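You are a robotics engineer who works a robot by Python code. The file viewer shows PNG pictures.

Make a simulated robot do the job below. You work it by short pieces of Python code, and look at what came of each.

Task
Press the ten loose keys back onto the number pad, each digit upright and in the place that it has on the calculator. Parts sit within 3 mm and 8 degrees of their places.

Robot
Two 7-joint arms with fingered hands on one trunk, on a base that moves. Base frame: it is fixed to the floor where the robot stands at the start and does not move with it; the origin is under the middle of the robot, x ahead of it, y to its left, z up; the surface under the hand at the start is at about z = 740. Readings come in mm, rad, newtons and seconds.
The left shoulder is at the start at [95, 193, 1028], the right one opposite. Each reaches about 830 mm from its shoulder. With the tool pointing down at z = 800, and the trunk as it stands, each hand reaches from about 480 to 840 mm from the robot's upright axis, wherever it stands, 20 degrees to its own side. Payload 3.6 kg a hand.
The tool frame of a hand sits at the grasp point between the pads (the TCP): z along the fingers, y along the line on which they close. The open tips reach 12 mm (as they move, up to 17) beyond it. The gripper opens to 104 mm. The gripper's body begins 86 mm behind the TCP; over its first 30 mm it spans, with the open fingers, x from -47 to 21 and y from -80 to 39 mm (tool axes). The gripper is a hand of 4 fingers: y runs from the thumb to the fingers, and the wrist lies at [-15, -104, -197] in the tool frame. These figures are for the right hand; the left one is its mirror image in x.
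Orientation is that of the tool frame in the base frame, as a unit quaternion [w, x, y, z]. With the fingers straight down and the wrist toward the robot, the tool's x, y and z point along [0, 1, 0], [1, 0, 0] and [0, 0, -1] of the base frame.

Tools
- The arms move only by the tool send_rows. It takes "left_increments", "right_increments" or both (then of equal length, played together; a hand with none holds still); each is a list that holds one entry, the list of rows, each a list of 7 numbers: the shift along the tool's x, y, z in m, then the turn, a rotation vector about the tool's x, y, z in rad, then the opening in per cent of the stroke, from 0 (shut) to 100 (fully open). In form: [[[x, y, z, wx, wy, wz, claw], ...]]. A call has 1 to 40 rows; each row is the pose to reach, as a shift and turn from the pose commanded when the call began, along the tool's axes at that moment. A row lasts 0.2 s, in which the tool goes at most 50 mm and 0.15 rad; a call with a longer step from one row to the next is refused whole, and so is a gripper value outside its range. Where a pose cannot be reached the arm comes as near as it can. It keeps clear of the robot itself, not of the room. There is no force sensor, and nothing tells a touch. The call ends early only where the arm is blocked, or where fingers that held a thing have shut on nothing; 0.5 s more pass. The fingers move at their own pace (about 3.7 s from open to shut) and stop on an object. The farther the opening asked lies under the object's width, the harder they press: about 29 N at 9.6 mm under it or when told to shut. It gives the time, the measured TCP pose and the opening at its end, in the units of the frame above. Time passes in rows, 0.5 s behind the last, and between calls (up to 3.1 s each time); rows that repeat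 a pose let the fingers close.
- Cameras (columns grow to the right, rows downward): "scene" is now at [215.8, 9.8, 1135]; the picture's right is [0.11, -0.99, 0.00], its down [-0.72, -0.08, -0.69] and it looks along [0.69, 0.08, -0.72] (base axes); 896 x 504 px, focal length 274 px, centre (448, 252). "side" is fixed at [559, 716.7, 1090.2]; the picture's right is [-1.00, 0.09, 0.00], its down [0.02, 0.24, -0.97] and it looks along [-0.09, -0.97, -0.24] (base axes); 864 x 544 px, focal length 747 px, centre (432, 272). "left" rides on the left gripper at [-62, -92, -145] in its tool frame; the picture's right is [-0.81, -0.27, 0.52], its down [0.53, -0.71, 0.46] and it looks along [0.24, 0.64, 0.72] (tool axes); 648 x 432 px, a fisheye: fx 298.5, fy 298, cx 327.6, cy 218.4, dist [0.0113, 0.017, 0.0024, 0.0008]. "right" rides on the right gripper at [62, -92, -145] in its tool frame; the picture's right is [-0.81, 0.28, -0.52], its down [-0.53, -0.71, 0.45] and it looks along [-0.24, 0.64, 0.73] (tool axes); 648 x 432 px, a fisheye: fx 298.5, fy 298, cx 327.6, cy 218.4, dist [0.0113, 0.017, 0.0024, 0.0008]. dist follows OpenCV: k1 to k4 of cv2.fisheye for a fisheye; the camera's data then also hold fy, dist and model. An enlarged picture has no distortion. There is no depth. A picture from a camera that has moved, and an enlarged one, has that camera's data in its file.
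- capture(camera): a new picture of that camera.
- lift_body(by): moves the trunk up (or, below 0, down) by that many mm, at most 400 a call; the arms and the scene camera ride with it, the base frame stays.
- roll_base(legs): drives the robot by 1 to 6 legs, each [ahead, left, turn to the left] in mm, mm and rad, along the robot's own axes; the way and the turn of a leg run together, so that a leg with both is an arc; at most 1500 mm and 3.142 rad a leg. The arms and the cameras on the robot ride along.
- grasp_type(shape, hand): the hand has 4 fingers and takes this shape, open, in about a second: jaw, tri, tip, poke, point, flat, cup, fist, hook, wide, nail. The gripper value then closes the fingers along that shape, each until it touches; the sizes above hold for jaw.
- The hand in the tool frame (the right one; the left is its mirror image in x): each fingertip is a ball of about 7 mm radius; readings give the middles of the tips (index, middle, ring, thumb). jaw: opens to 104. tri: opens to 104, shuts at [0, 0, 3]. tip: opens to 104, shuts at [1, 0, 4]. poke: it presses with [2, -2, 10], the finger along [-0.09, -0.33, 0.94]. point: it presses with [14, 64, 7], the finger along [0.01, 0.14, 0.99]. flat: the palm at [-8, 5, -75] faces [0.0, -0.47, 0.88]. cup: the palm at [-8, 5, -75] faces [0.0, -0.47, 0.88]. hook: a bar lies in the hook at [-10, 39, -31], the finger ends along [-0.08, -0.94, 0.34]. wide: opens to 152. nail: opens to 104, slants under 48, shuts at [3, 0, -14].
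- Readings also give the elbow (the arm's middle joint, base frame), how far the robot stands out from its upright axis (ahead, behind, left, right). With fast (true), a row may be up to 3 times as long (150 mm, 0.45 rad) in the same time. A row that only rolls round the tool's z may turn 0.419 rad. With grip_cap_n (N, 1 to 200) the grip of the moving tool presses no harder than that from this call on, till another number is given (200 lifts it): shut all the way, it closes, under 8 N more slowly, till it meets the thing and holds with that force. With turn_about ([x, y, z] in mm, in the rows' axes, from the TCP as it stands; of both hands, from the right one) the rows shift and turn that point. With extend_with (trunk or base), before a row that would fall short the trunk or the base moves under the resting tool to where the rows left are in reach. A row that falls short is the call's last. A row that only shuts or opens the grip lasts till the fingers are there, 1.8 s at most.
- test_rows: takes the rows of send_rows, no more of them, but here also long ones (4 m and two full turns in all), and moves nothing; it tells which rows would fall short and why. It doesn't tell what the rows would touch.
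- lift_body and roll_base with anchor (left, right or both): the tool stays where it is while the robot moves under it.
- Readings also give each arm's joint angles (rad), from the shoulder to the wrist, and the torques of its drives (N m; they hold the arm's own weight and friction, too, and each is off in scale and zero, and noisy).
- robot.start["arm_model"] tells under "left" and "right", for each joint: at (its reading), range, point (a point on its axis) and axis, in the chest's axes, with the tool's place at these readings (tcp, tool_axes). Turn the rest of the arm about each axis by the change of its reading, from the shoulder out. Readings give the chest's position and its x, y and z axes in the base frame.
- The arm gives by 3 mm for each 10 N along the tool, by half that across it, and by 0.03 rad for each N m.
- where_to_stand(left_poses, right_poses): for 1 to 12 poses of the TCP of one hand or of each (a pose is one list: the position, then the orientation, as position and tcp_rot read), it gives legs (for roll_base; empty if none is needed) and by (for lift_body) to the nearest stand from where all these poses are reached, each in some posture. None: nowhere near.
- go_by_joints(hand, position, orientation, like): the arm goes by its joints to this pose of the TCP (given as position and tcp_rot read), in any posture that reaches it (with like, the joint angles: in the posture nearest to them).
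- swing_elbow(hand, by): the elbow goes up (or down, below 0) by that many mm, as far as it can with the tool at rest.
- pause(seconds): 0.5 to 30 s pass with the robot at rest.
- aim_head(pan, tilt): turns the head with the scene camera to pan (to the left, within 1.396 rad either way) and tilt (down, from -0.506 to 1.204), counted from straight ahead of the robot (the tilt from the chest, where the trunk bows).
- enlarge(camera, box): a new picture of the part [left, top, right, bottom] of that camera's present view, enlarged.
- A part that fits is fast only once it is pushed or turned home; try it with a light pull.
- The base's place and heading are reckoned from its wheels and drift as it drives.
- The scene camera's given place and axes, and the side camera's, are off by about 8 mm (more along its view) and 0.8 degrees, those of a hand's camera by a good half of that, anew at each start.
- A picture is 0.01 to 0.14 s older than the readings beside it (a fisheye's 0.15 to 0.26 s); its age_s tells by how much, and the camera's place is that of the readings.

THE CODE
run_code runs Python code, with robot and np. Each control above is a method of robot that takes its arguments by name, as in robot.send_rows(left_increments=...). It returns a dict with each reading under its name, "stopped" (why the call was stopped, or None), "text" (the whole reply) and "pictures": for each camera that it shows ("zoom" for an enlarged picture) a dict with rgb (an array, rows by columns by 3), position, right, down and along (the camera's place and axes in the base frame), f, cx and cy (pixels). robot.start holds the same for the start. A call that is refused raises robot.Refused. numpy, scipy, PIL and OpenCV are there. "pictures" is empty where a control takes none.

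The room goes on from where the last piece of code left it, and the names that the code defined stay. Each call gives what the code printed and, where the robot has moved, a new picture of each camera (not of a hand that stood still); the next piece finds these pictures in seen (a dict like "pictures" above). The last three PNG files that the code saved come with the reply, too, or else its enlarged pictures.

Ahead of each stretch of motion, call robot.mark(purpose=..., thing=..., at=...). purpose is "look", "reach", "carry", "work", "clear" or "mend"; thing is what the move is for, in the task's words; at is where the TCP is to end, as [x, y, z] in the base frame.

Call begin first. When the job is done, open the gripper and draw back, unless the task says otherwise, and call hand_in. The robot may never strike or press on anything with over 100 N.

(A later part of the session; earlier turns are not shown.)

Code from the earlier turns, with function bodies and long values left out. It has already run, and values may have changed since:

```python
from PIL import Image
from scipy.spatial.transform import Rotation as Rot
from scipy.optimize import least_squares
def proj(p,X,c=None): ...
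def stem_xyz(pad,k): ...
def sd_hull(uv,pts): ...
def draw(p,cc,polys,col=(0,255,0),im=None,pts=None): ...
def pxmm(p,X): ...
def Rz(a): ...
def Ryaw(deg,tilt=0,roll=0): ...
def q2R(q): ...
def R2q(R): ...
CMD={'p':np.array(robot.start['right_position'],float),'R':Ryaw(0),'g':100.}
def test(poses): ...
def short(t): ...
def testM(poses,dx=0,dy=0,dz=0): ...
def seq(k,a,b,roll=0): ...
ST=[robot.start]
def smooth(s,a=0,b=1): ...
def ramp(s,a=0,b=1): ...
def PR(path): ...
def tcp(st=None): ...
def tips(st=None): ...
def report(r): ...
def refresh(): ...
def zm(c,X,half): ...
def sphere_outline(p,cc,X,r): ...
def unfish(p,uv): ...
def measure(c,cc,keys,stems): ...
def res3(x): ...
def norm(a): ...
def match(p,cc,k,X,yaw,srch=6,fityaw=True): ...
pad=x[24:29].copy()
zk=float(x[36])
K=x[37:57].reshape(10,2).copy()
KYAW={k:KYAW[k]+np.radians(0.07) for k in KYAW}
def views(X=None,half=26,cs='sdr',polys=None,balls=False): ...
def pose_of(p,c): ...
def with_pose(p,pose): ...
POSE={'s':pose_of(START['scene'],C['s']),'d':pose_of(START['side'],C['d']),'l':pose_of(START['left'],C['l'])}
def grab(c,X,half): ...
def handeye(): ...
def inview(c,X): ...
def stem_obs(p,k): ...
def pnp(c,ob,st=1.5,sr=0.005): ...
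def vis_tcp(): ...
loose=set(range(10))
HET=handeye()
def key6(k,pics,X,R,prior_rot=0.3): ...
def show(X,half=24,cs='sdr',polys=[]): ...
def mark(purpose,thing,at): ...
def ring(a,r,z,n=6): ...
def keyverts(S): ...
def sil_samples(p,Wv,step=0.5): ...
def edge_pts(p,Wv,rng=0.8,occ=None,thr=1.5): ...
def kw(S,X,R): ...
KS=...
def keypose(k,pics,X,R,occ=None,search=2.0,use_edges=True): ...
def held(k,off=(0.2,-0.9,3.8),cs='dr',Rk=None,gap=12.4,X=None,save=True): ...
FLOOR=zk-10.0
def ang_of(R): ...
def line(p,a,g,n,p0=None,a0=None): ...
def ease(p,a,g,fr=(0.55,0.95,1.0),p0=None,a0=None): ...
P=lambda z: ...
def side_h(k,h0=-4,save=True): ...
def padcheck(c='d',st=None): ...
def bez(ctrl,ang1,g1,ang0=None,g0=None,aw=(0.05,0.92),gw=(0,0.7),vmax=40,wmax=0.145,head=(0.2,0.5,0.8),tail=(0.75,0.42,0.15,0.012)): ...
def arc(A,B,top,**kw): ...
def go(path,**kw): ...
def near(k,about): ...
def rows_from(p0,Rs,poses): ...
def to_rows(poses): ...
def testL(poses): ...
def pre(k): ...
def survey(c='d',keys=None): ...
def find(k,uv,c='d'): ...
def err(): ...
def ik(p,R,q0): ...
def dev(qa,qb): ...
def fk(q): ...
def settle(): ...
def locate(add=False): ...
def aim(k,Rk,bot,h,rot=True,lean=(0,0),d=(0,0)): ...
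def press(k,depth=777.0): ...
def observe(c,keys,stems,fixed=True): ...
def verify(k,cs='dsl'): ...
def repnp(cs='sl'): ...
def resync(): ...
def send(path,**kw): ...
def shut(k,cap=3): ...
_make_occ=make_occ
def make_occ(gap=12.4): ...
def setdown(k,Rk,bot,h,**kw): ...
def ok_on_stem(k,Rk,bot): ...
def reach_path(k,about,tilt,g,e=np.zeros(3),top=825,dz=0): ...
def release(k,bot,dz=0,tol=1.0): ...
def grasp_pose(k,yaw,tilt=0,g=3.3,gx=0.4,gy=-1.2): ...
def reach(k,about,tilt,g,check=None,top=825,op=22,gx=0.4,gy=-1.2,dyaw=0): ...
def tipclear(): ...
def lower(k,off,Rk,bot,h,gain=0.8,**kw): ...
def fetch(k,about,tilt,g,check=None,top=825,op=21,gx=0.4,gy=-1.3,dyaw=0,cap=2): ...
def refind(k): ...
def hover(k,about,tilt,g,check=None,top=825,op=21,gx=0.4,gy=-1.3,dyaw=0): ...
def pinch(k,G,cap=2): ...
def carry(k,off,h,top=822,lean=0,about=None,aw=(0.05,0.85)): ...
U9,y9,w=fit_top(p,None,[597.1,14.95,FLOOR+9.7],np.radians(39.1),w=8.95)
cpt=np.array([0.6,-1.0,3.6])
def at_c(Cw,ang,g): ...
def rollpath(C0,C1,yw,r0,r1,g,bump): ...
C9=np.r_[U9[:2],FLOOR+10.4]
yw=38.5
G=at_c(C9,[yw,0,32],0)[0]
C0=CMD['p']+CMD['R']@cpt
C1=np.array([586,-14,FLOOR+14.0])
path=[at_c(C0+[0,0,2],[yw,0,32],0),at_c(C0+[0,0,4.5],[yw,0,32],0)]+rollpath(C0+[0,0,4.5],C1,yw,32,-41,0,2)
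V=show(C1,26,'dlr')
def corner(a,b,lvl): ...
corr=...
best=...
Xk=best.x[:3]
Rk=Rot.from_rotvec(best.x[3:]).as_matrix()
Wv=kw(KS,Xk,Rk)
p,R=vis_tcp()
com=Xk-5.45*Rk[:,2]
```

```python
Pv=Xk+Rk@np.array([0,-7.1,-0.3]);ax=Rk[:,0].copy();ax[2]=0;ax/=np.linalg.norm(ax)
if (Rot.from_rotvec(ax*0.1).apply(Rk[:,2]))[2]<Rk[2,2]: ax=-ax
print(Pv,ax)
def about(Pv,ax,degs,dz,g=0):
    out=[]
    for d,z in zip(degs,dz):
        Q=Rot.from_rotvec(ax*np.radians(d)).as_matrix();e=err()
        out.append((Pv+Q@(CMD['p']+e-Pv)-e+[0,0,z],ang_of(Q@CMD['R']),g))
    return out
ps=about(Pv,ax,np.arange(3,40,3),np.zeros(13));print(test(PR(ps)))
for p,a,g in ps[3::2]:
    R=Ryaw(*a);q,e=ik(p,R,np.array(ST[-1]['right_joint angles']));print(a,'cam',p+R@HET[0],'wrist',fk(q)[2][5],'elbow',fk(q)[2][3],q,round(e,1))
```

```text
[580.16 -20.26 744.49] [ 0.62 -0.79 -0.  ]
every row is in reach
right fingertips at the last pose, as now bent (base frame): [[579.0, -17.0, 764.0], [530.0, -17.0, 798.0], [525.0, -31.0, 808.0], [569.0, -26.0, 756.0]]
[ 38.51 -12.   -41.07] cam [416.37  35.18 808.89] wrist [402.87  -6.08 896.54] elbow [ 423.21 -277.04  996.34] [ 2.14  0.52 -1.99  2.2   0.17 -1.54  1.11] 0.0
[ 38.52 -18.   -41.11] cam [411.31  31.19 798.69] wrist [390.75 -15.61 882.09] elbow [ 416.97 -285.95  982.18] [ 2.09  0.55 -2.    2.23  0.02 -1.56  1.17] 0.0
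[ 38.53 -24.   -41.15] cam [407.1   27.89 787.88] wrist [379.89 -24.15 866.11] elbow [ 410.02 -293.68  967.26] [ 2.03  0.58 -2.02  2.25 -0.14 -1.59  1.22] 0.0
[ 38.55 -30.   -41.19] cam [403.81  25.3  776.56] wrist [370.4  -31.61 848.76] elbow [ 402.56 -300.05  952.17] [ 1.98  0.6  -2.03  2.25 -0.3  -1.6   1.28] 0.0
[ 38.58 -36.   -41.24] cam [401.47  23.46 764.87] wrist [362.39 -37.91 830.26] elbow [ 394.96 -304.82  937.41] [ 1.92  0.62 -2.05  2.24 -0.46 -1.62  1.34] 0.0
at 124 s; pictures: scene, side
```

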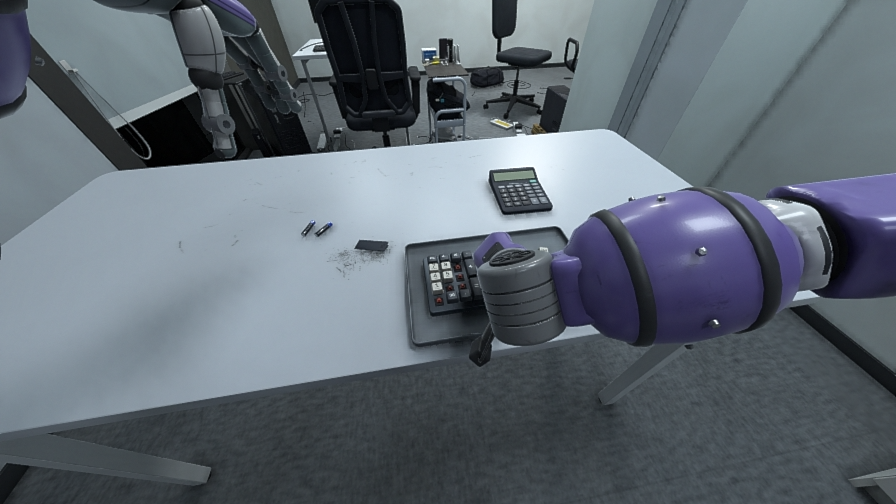

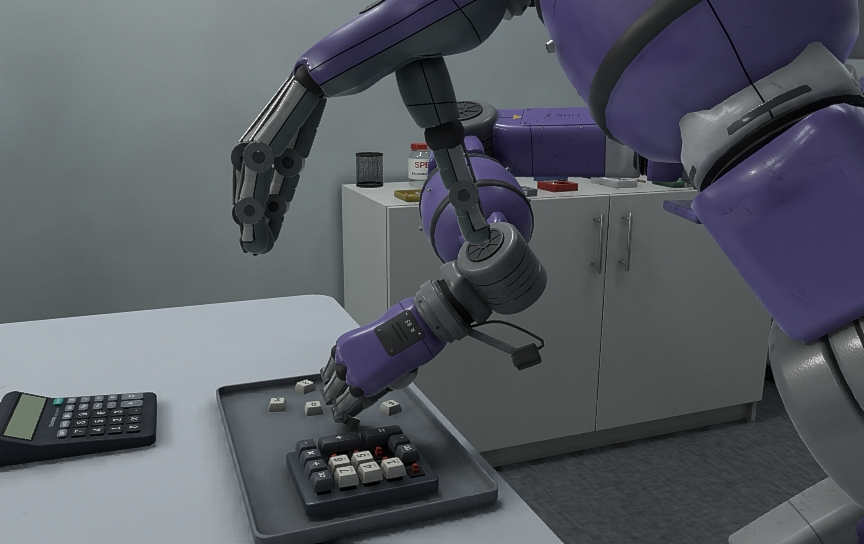

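```python
def edgefit(pics,X,R,occ=None,rngs=(2.0,1.2,0.7,0.4,0.3)):
    X=np.array(X,float)
    for rng in rngs:
        E=[edge_pts(p,kw(KS,X,R),rng,occ) for p in pics];c0=X-5*R[:,2]
        def upd(z):
            R1=Rot.from_rotvec(z[3:]/10).as_matrix()@R;return c0+z[:3]+5*R1[:,2],R1
        f=lambda z:np.concatenate([sd_hull(proj(p,kw(KS,*upd(z))),e)/pxmm(p,X)/(0.25*rng) for p,e in zip(pics,E) if len(e)]+[z/1.5])
        X,R=upd(least_squares(f,np.zeros(6),loss='cauchy',max_nfev=30).x)
    return X,R,E
def look9(X,R,cs='dr',gap=7,**kw_):
    pics=[grab(c,X-5*R[:,2],24) for c in cs];X,R,E=edgefit(pics,X,R,_make_occ(gap),**kw_);Wv=kw(KS,X,R)
    for c,p,e in zip(cs,pics,E): Image.fromarray(draw(p,None,[Wv[24:48],Wv[72:]],pts=e)).save(c+'.png')
    print('theta %.1f'%np.degrees(np.arccos(-R[2,2])),'low',Wv[:,2].min()-FLOOR,'com',X-5.45*R[:,2],'axes',R.T.round(2).tolist());return X,R
degs=[1.5,4.5,8,11.5,14.5,16]
r=go(about(Pv,ax,degs,np.linspace(0.2,0.7,6)));settle();locate()
Q=Rot.from_rotvec(ax*np.radians(16)).as_matrix()
Xk,Rk=look9(Pv+Q@(Xk-Pv),Q@Rk)
```

```text
t 125.6 stopped None pos [581.6 -15.2 766.5] err [0.47 0.19 2.32] roterr deg [-0.06 -0.43  0.1 ] gap 6.5
  tips [[2.2, 4.6, 3.4], [-8.7, -3.4, -54.8], [-25.4, -5.5, -61.5], [-0.4, -9.7, 2.3]] 
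  q [2.145, 0.525, -2.035, 2.227, 0.08, -1.56, 1.183] tau [11.12, 0.17, 6.27, 1.5, -0.33, -0.2, 0.16] chest [123.3, 47.4, 1039.8]
pnp r 1 shift [ 0.87 -0.6  -0.2 ] [0.05 0.05 0.06] S0:0.00
vis tcp [581.22 -14.85 765.32] minus cmd [0.09 0.54 1.14] [ 0.06 -0.07  0.03]
theta 48.4 low -0.11725399101817402 com [579.94 -19.3  752.95] axes [[-0.63, 0.77, -0.0], [0.51, 0.42, 0.75], [0.58, 0.47, -0.66]]
at 126 s; pictures: scene, right, side, d.png, r.png
```

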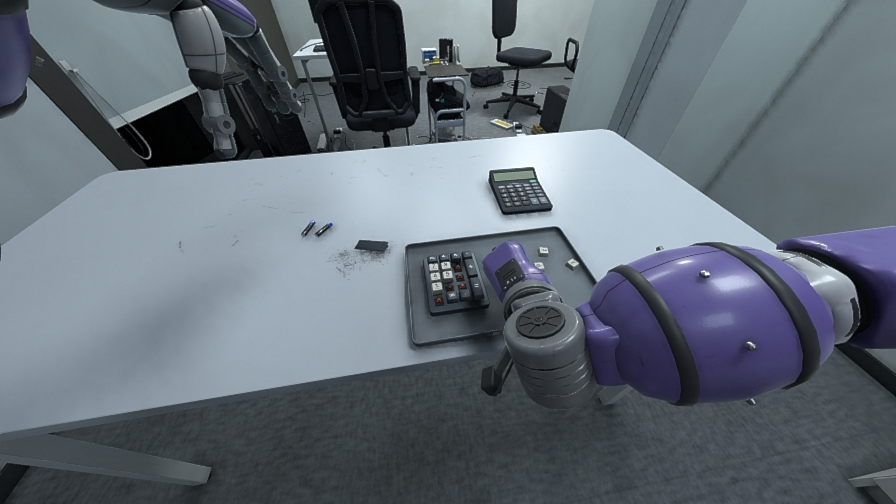

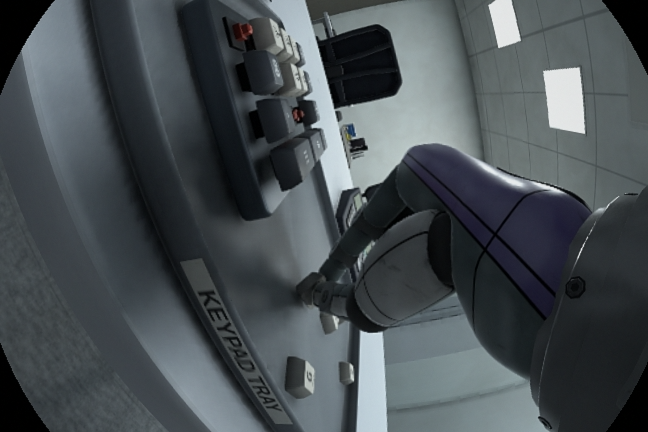

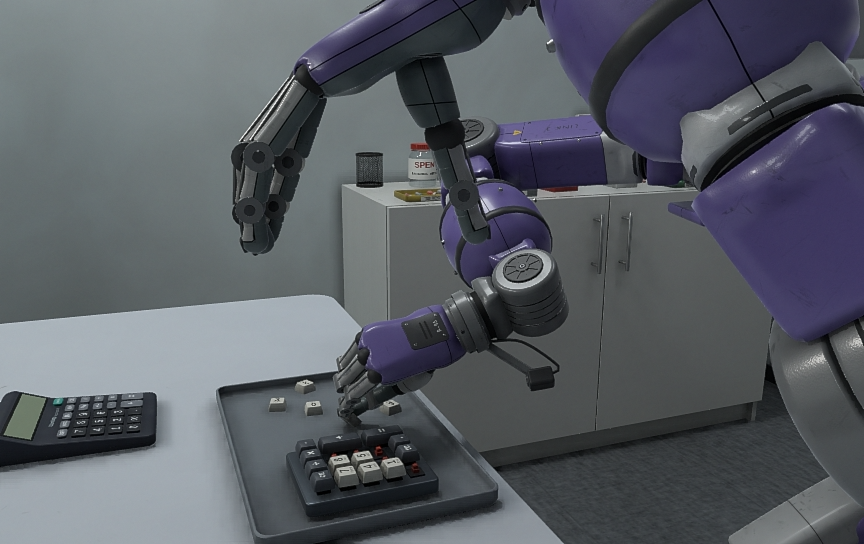

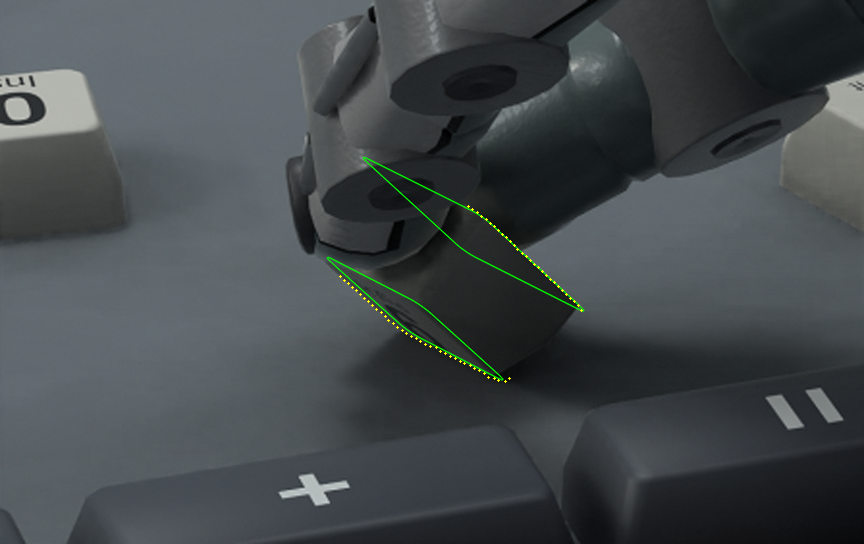

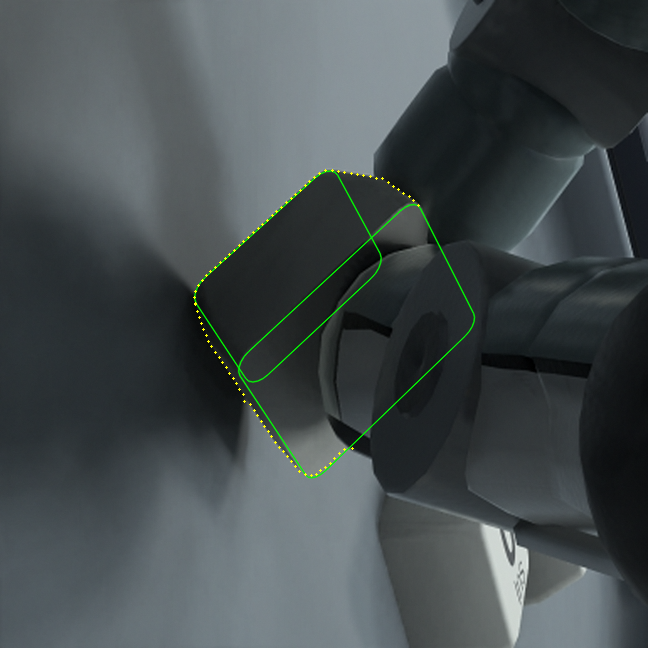

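```python
Pv=Xk+Rk@np.array([0,-7.1,-0.3]);degs=[2,5.5,9.5,13.5,17,18.5]
ps=about(Pv,ax,degs,np.linspace(0.1,0.5,6));p1,a1,_=ps[-1]
r=go(ps+[(p1,a1,0),(p1,a1,13)]);settle()
POSE['r']=(CMD['p']+[0,0.5,0]+CMD['R']@HET[0],CMD['R']@HET[1])
Q=Rot.from_rotvec(ax*np.radians(73.3-48.4)).as_matrix()
Xk,Rk=look9(Pv+Q@(Xk-Pv),Q@Rk,gap=13)
```

```text
t 128.8 stopped None pos [577.  -19.7 765. ] err [ 1.32 -0.02 -0.05] roterr deg [-0.06 -0.2   0.1 ] gap 13.6
  tips [[0.6, 11.0, 3.1], [-7.6, -4.2, -54.5], [-25.0, -6.4, -61.3], [0.1, -13.0, 2.5]] 
  q [2.019, 0.576, -2.142, 2.244, -0.382, -1.653, 1.4] tau [11.29, 0.01, 6.62, 2.73, -0.92, -0.55, 0.16] chest [123.5, 47.4, 1039.8]
theta 71.4 low 0.5096332306947033 com [577.18 -20.09 753.48] axes [[-0.47, 0.88, -0.02], [0.27, 0.16, 0.95], [0.84, 0.44, -0.32]]
at 129 s; pictures: scene, right, side, d.png, r.png
```

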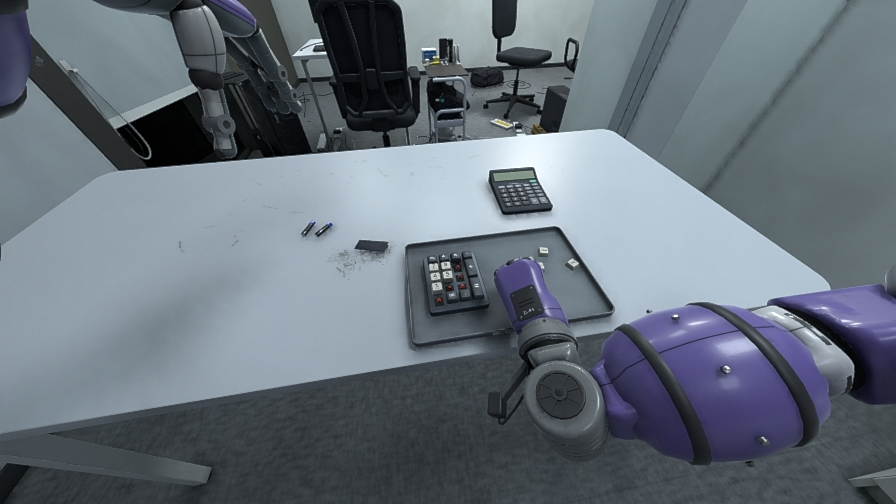

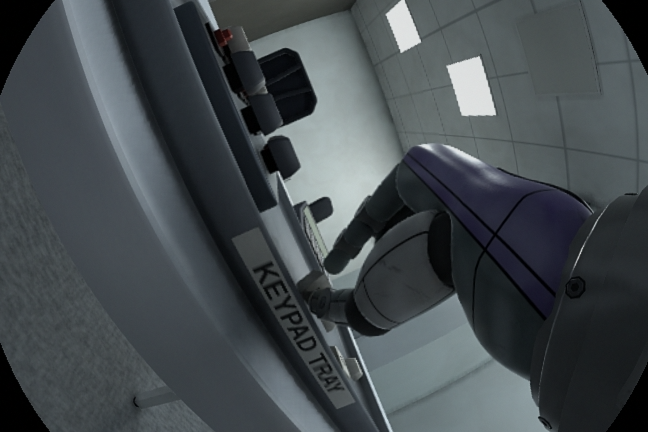

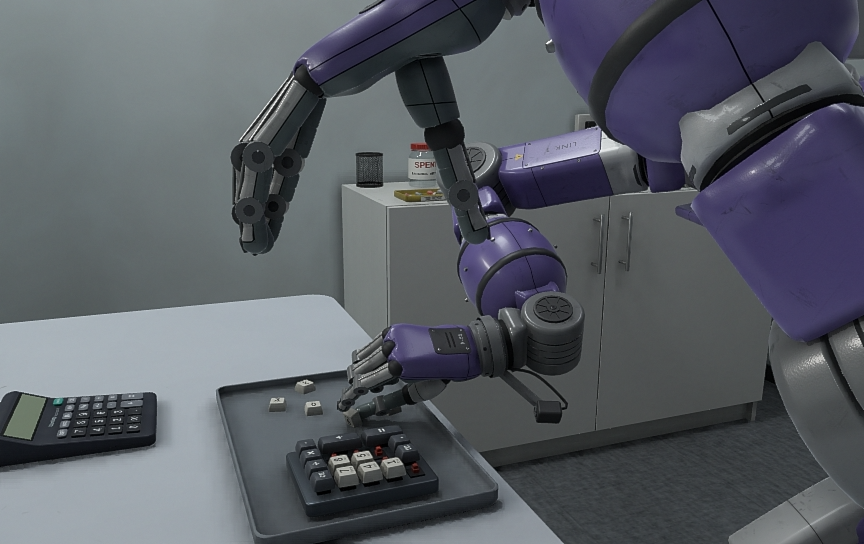

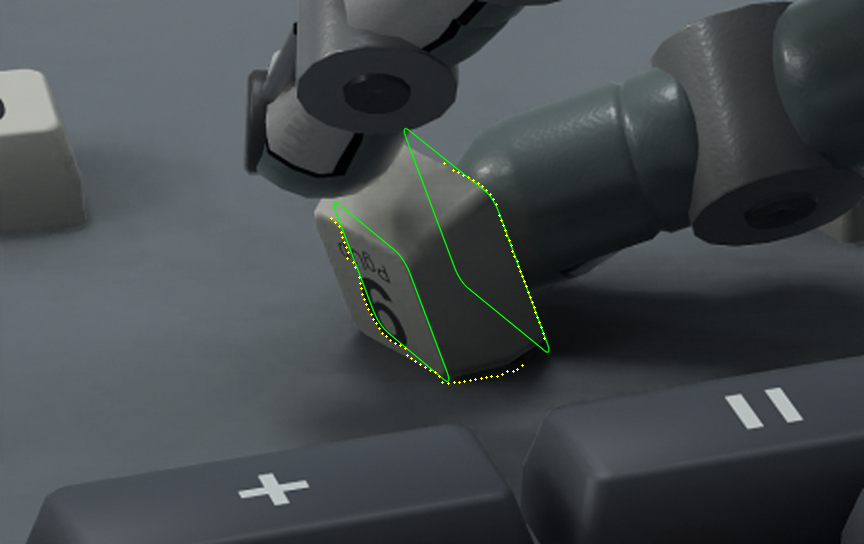

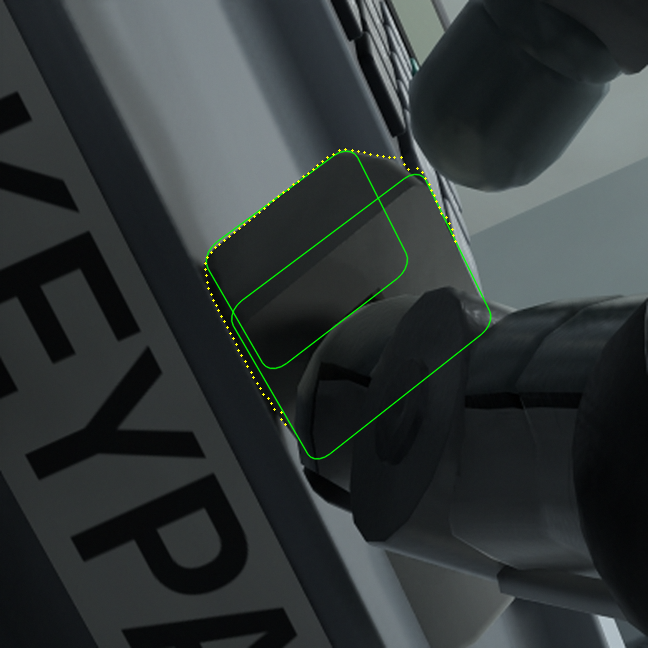

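```python
sdir=np.array([np.cos(np.radians(38)),np.sin(np.radians(38)),0]);IDX=np.array([0.2,25.0,3.9]);ap=[38,12,0]
def at_idx(s,h): return (np.r_[Pv[:2],FLOOR]+s*sdir+[0,0,h]-Ryaw(*ap)@IDX,np.array(ap,float),35)
E=at_idx(17,32)[0];p0=CMD['p'];mark('mend','key 9',at_idx(-7,20)[0])
p1=p0-sdir*1.5+[0,0,9]
path=[(p0-sdir*0.8+[0,0,3],CMD['ang'],13),(p1,CMD['ang'],13)]+bez([p1,p1+[0,0,25],E+[0,0,18],E],ap,35,aw=(0.12,0.95),gw=(0.2,0.7),head=(0.3,0.7),tail=(0.7,0.3))
r=go(path);settle();locate();repnp()
R1=np.array([np.cross([0,0,1],sdir),sdir*0.287+[0,0,0.958],sdir*0.958-[0,0,0.287]]).T
Xk,Rk=look9(np.r_[Pv[:2],FLOOR]-R1@np.array([0,-7.1,-0.3]),R1,cs='drl',gap=25)
```

```text
t 132.1 stopped None pos [573.6 -23.6 786. ] err [-0.58  0.52  0.6 ] roterr deg [-0.04 -0.07  0.11] gap 36.7
  tips [[-0.2, 25.1, 3.1], [-9.2, -3.8, -47.2], [-24.9, -6.8, -54.8], [-0.3, -25.6, 3.5]] 
  q [2.456, 0.665, -1.974, 1.883, 1.424, -0.902, 0.623] tau [13.59, -1.47, 8.2, -0.54, -0.26, 0.25, 0.13] chest [123.6, 47.4, 1039.3]
pnp r 16 shift [-1.42  0.63 -0.34] [ 0.13  0.15 -0.  ] K2:0.03 K6:0.06 CE:0.04 div:0.04 eq:0.04 00:0.08 P4:0.07 P1:0.05 P5:0.01 P7:0.01 P8:0.01 S0:0.08 S2:0.05 S3:0.05 S6:0.04 S9:0.02
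vis tcp [573.2  -23.95 785.12] minus cmd [-0.98  0.17 -0.27] [ 0.06 -0.19  0.02]
pnp s 11 shift [-0.09 -0.13 -0.29] [ 0. -0. -0.] K2:0.02 K6:0.02 CE:0.04 div:0.02 eq:0.06 00:0.05 S0:0.06 S2:0.02 S3:0.09 S6:0.09 S9:0.07
pnp l 10 shift [-0.35 -0.38  0.21] [-0.06  0.04  0.01] CE:0.02 div:0.02 mul:0.07 eq:0.09 00:0.10 S0:0.12 S2:0.04 S3:0.07 S6:0.03 S9:0.05
theta 70.0 low 0.23086991579702953 com [578.38 -21.27 753.17] axes [[-0.61, 0.79, 0.0], [0.27, 0.21, 0.94], [0.75, 0.57, -0.34]]
at 133 s; pictures: scene, right, side, d.png, r.png, l.png
```

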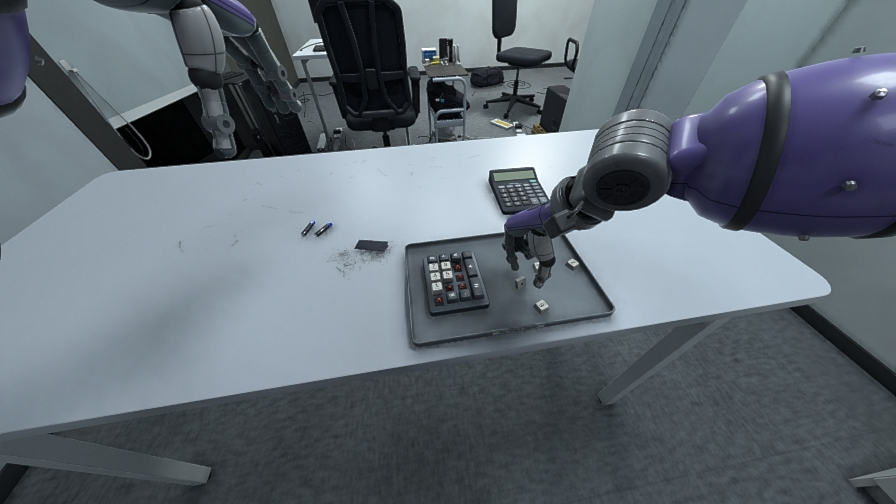

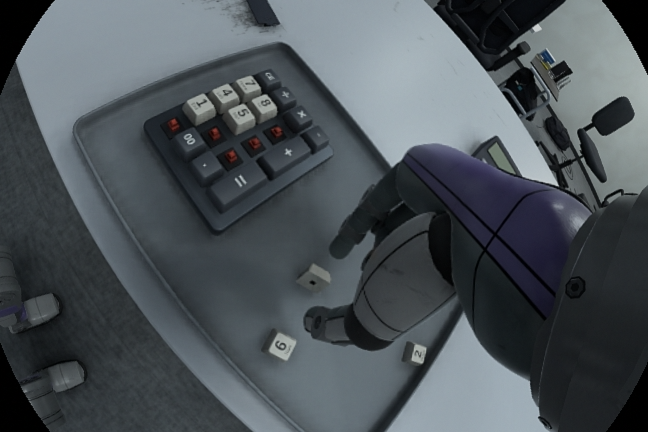

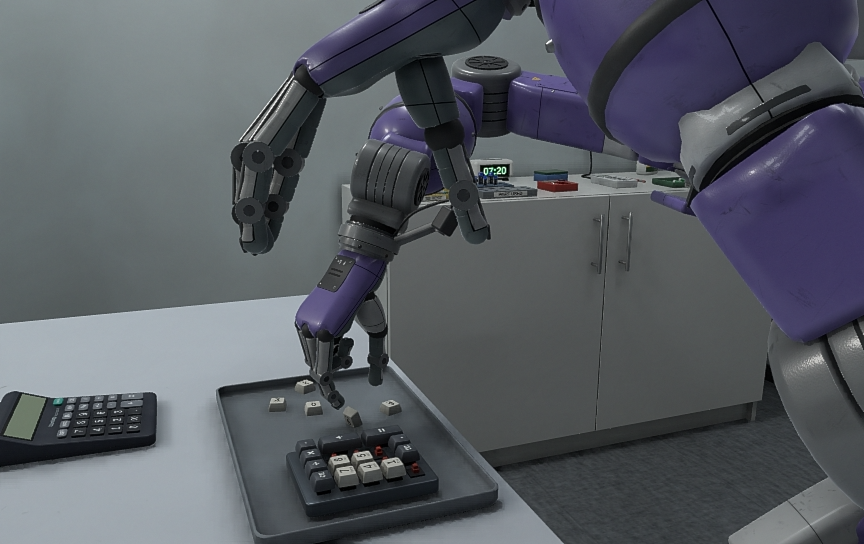

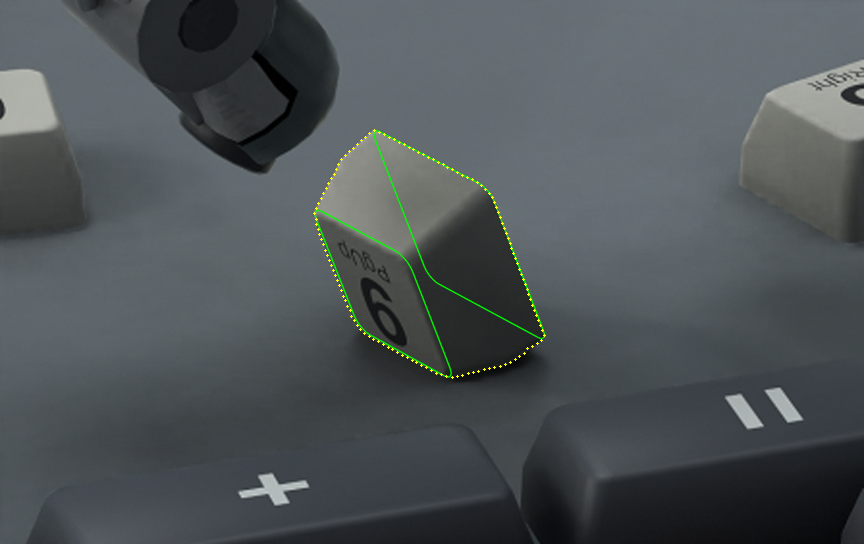

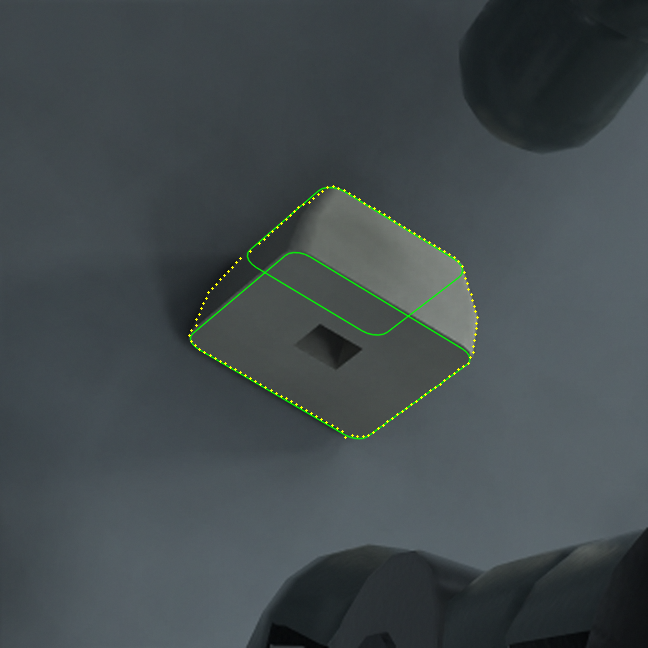

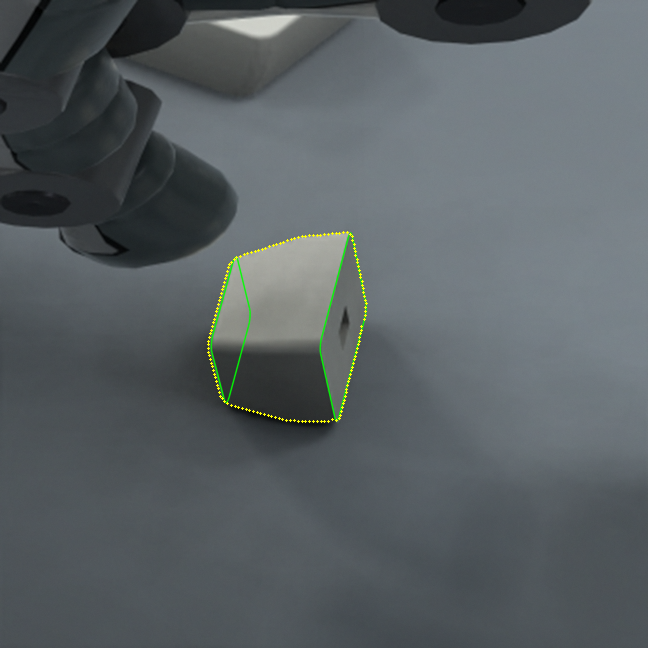

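```python
Pv=Xk+Rk@np.array([0,-7.1,-0.3]);e=err()*0.7
path=[(p-e,a,g) for p,a,g in [at_idx(*v) for v in ((17,26),(17,19),(15.5,15.3),(12,15),(9,16.2),(6,17.3),(2,18.6),(-2,19.5),(-6.5,20))]]
r=go(path);settle();locate()
X=np.r_[Pv[:2],zk]-19*sdir
V=show(X,26,'dsr')
```

```text
t 134.7 stopped None pos [556.7 -40.4 772.9] err [-0.64 -1.77 -0.69] roterr deg [ 0.11 -0.29  0.01] gap 36.7
  tips [[-0.2, 25.1, 3.1], [-9.2, -3.8, -47.2], [-24.9, -6.8, -54.8], [-0.3, -25.6, 3.5]] 
  q [2.449, 0.724, -2.007, 1.962, 1.358, -0.883, 0.661] tau [13.9, -1.66, 8.42, -0.4, -0.15, 0.1, 0.19] chest [124.2, 46.6, 1041.2]
pnp r 15 shift [-1.23  1.13  0.08] [ 0.12  0.16 -0.  ] K2:0.01 CE:0.02 div:0.02 eq:0.03 00:0.06 P4:0.02 P1:0.00 P5:0.02 P7:0.02 P8:0.01 S0:0.07 S2:0.04 S3:0.03 S6:0.03 S9:0.00
vis tcp [556.61 -39.01 772.91] minus cmd [-0.73 -0.38 -0.67] [ 0.05 -0.2   0.01]
at 135 s; pictures: scene, right, side, d.png, s.png, r.png
```

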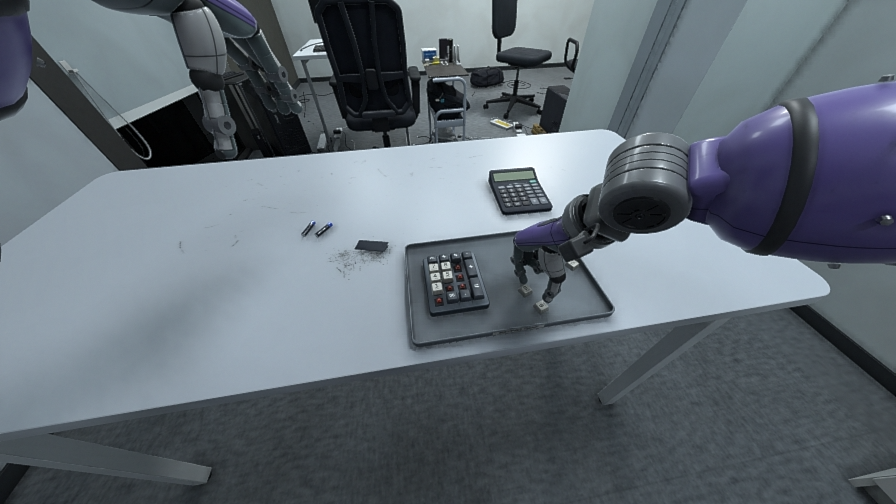

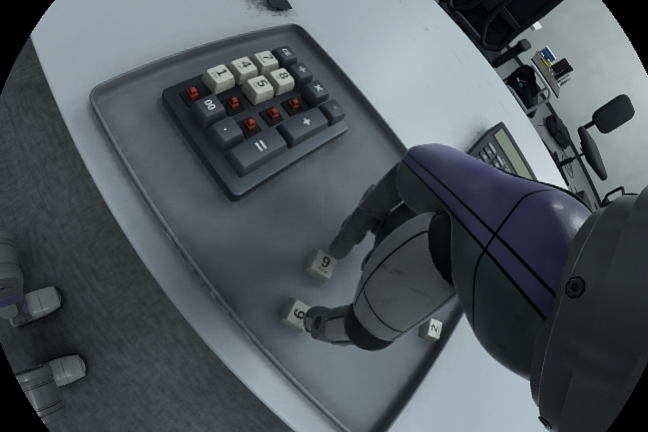

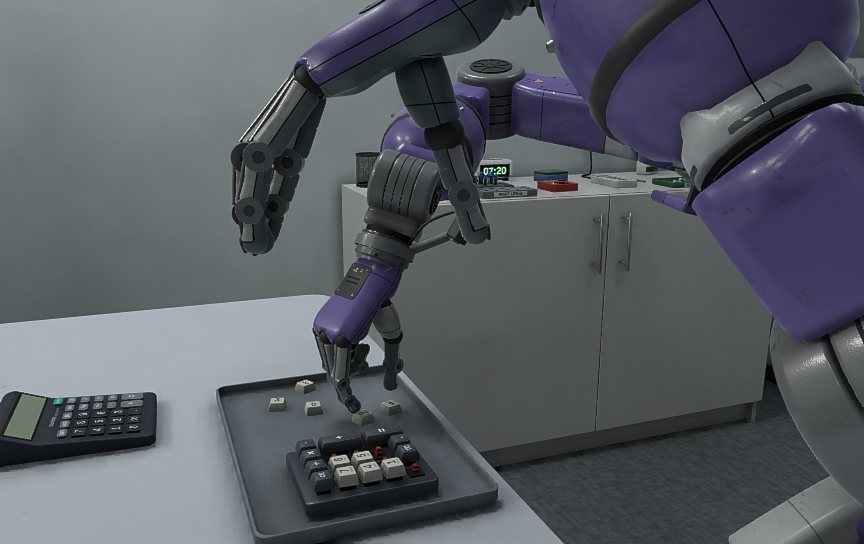

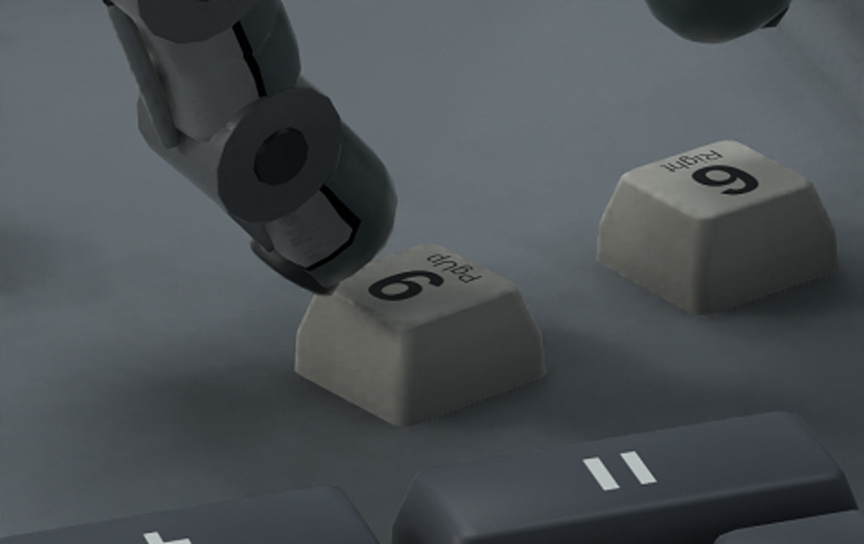

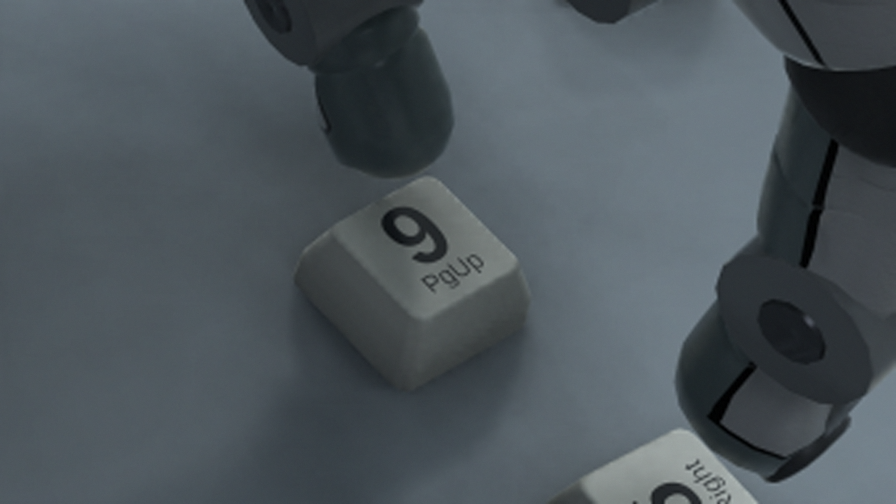

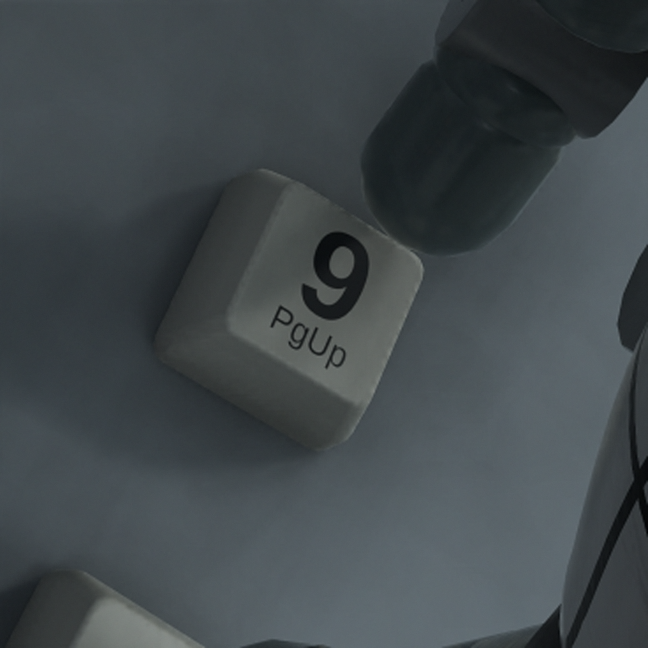

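```python
Y,y,s=match(V['r'],None,9,X,np.radians(37));print(Y,np.degrees(y),s);assert s>0.93
K[9]=Y[:2];KYAW[9]=y;loose.add(9);print('to key 6',np.linalg.norm(K[9]-K[6]))
def grip(k,cap=3):
    r=send([(CMD['p'],CMD['ang'],0)],grip_cap_n=cap);loose.discard(k);assert r['right_finger_gap']>6
    p,R=vis_tcp();off=R.T@(np.r_[K[k],zk]-p)+[0,0,0.4]
    mark('carry','key %d'%k,stem_xyz(pad,k)+[0,0,16])
    r=send([(CMD['p']+[0,0,z],CMD['ang'],0) for z in (1.5,4.5)]);settle();locate()
    cs=[c for c in 'rsd']
    X,Rk,bot=held(k,off,Rk=Rz(KYAW[k]),cs=GC)
    p,R=vis_tcp();off=R.T@(X-p);KYAW[k]=np.arctan2(Rk[1,0],Rk[0,0]);print('lean in hand',np.degrees(Rot.from_matrix(Rz(KYAW[k]).T@Rk).as_rotvec()))
    return off,Rk
yw=near(9,37);G=grasp_pose(9,yw,-5,3.65,0.4,-1.2);mark('reach','key 9',G);E=G-[-0.3,-0.1,0.3]
r=go(bez([CMD['p'],CMD['p']+[0,0,8],E+[0,0,24],E+[0,0,15]],[yw,-5,0],19,aw=(0,0.95),gw=(0.2,0.7),vmax=12,wmax=0.1,head=(0.4,0.8),tail=(0.7,0.3)));settle();locate()
E=G-np.r_[err()[:2]*0.8,0.3]
r=go(ease(E,CMD['ang'],19,(0.4,0.85,1)));settle();locate();V=pre(9)
```

```text
[566.86 -30.2  754.39] 38.08850584051588 0.8907819559798076
Traceback (most recent call last):
  File "code79", line 2, in <module>
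    Y,y,s=match(V['r'],None,9,X,np.radians(37));print(Y,np.degrees(y),s);assert s>0.93
                                                                                ^^^^^^
AssertionError
at 135 s; pictures: none, as the robot has not moved
```

```python
repnp('s');Y2,y2,s2=match(grab('s',Y,22),None,9,Y,y);print(Y2-Y,np.degrees(y2-y),s2);assert np.linalg.norm(Y2-Y)<0.4
K[9]=Y[:2];KYAW[9]=(y+y2)/2;loose.add(9);print('to key 6',np.linalg.norm(K[9]-K[6]))
def grip(k,cs,cap=3):
    r=send([(CMD['p'],CMD['ang'],0)],grip_cap_n=cap);loose.discard(k);assert r['right_finger_gap']>6
    p,R=vis_tcp();off=R.T@(np.r_[K[k],zk]-p)+[0,0,0.4]
    mark('carry','key %d'%k,stem_xyz(pad,k)+[0,0,16])
    r=send([(CMD['p']+[0,0,z],CMD['ang'],0) for z in (1.5,4.5)]);settle();locate()
    X,Rk,bot=held(k,off,Rk=Rz(KYAW[k]),cs=cs)
    p,R=vis_tcp();off=R.T@(X-p);KYAW[k]=np.arctan2(Rk[1,0],Rk[0,0]);print('lean in hand',np.degrees(Rot.from_matrix(Rz(KYAW[k]).T@Rk).as_rotvec()))
    return off,Rk
def descend(k,G):
    E=G-np.r_[err()[:2]*0.8,0.3]
    r=go(ease(E,CMD['ang'],CMD['g'],(0.4,0.85,1)));settle();locate();p,R=vis_tcp();o=R.T@(np.r_[K[k],zk]-p);print('key in tool',o);return o
yw=near(9,37);G=grasp_pose(9,yw,-5,3.6,0.4,-1.2);mark('reach','key 9',G);E=G-[-0.3,-0.1,0.3]
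r=go(bez([CMD['p'],CMD['p']+[0,0,8],E+[0,0,24],E+[0,0,15]],[yw,-5,0],19,aw=(0,0.95),gw=(0.2,0.7),vmax=12,wmax=0.1,head=(0.4,0.8),tail=(0.7,0.3)));settle();locate()
o=descend(9,G);V=pre(9)
```

```text
pnp s 9 shift [ 0.42 -0.05 -0.53] [ 0.06 -0.06  0.02] CE:0.02 div:0.04 eq:0.09 00:0.04 S0:0.00 S2:0.02 S3:0.08 S6:0.04 S9:0.04
[-0.06  0.18  0.  ] 0.024990806423606224 0.8756232322711374
to key 6 37.824902367070536
t 136.9 stopped None pos [567.7 -28.9 773.6] err [-0.4   0.97  0.82] roterr deg [ 0.19 -0.08  0.  ] gap 23.7
  tips [[0.5, 15.7, 2.5], [-8.4, -4.1, -48.0], [-25.2, -6.6, -56.2], [0.0, -15.7, 1.2]] 
  q [2.334, 0.871, -1.96, 2.103, 0.913, -0.712, 0.899] tau [12.05, -1.7, 8.13, 0.28, -0.24, 0.21, 0.18] chest [124.2, 46.6, 1041.2]
pnp r 16 shift [-0.11  0.44  0.02] [0.05 0.02 0.12] K2:0.01 K6:0.06 CE:0.04 div:0.03 eq:0.04 00:0.05 P4:0.03 P1:0.02 P5:0.01 P7:0.02 P8:0.01 S0:0.08 S2:0.01 S3:0.01 S6:0.02 S9:0.03
vis tcp [567.98 -30.05 772.51] minus cmd [-0.12 -0.18 -0.26] [ 0.11 -0.01 -0.07]
t 138.2 stopped None pos [567.5 -30.  757.2] err [-0.4  -0.17 -0.58] roterr deg [ 0.19 -0.08  0.  ] gap 17.9
  tips [[0.7, 17.4, 3.8], [-9.3, -3.6, -46.8], [-25.8, -7.4, -55.6], [0.2, -17.7, 3.1]] 
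  q [2.32, 0.862, -1.984, 2.096, 0.864, -0.693, 0.93] tau [11.82, -1.14, 7.97, 0.78, -0.17, 0.21, 0.07] chest [125.5, 47.4, 1037.2]
pnp r 14 shift [-0.04  0.01 -0.66] [-0.01  0.03  0.11] K2:0.00 CE:0.05 div:0.03 eq:0.04 00:0.06 P4:0.07 P1:0.01 P5:0.03 P7:0.02 P8:0.03 S0:0.01 S2:0.10 S6:0.04 S9:0.05
vis tcp [567.4  -30.   758.18] minus cmd [-0.5  -0.17  0.41] [ 0.07  0.01 -0.09]
key in tool [ 0.17 -0.88  3.74]
key in tool [ 0.17 -0.88  3.74]
at 139 s; pictures: scene, right, side, d.png, r.png
```

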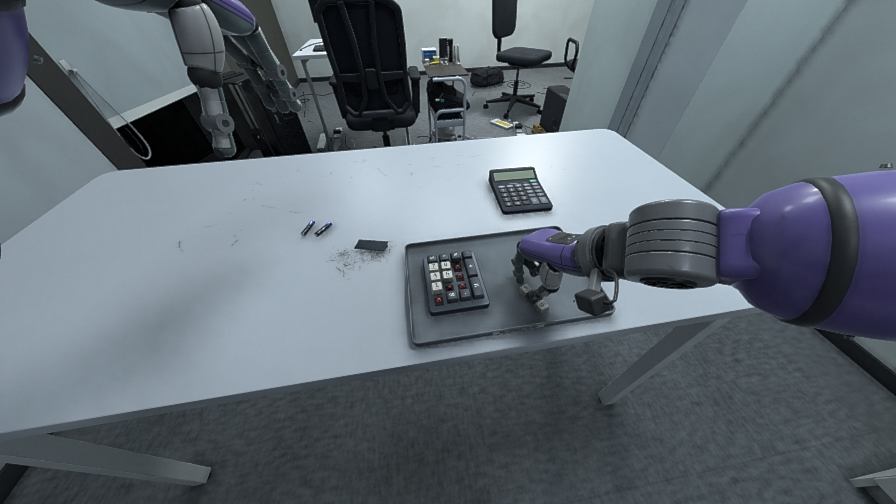

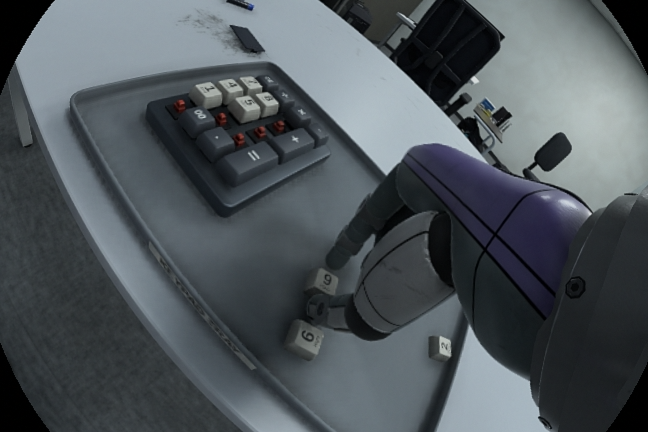

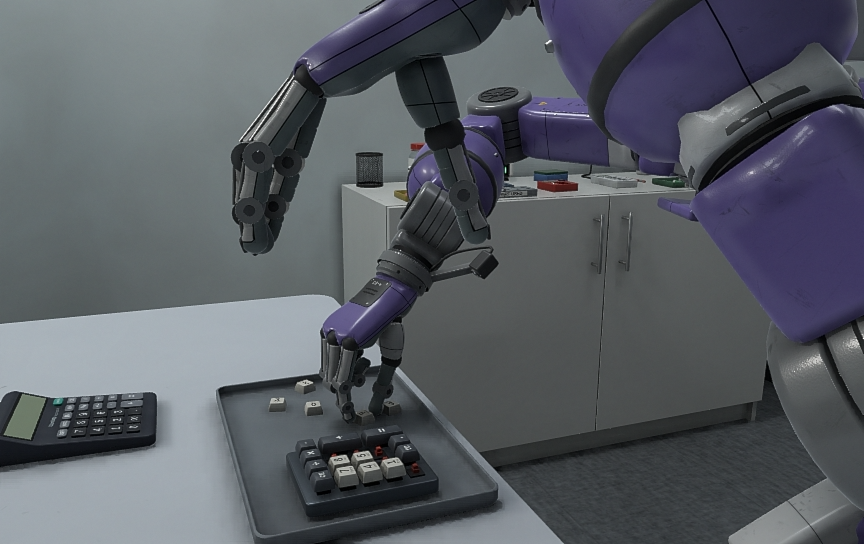

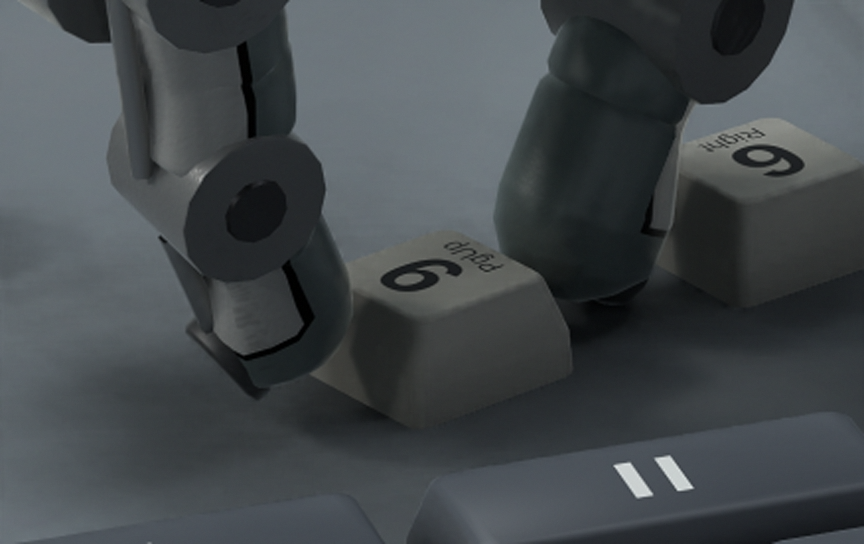

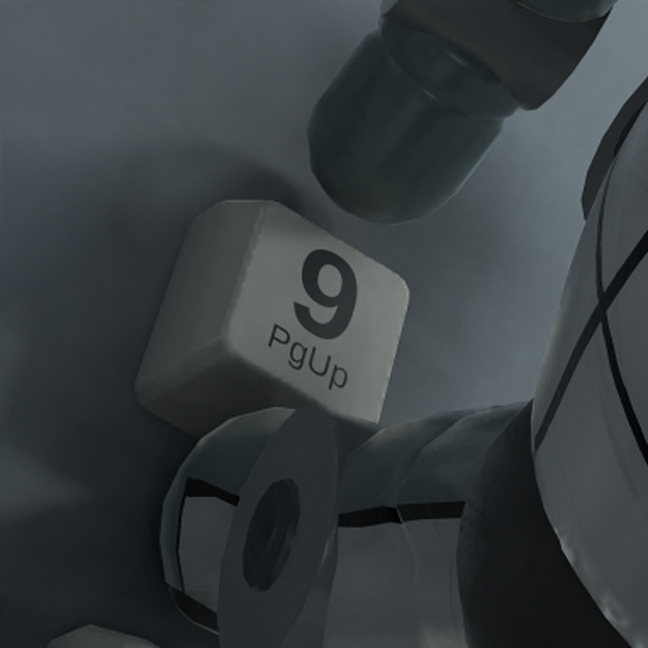

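```python
off,Rk=grip(9,'dr')
```

```text
t 139.8 stopped None pos [567.5 -30.3 756.9] err [-0.4  -0.47 -0.88] roterr deg [ 0.19 -0.08  0.  ] gap 9.7
  tips [[0.2, 11.9, 4.0], [-7.9, -3.9, -52.1], [-24.4, -6.8, -59.1], [0.1, -13.7, 2.5]] 
  q [2.318, 0.862, -1.984, 2.096, 0.864, -0.693, 0.93] tau [11.28, -0.81, 7.73, 0.5, -0.26, 0.26, 0.12] chest [125.4, 47.4, 1037.2]
t 140.7 stopped None pos [566.8 -29.2 761.3] err [-1.1   0.63 -0.98] roterr deg [ 0.19 -0.08  0.  ] gap 9.6
  tips [[0.2, 11.9, 4.0], [-7.6, -3.7, -53.3], [-24.4, -6.0, -61.1], [0.1, -13.7, 2.5]] 
  q [2.328, 0.866, -1.981, 2.1, 0.878, -0.698, 0.923] tau [12.62, -0.47, 8.32, 0.34, -0.19, 0.23, 0.11] chest [125.5, 47.4, 1037.2]
pnp r 16 shift [ 0.03  0.57 -0.43] [0.04 0.01 0.12] K2:0.03 K6:0.04 CE:0.02 div:0.02 eq:0.04 00:0.08 P4:0.03 P1:0.02 P5:0.03 P7:0.04 P8:0.03 S0:0.04 S2:0.05 S3:0.09 S6:0.01 S9:0.02
vis tcp [567.51 -30.3  762.3 ] minus cmd [-0.39 -0.47  0.03] [ 0.11  0.   -0.07]
key 9 in tool [ 0.58 -1.13  3.81] rot vs pad (about up,left,z) [ 0.9  -0.4  22.96] bottom-stem (up,left,z) [ -57.85 -106.23  -19.25] top z 758.41 [0.97 0.95] [(79.0, 0.03), (58.0, 0.1)]
lean in hand [ 0.8  -0.57  0.  ]
at 141 s; pictures: scene, right, side, d.png, r.png
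```

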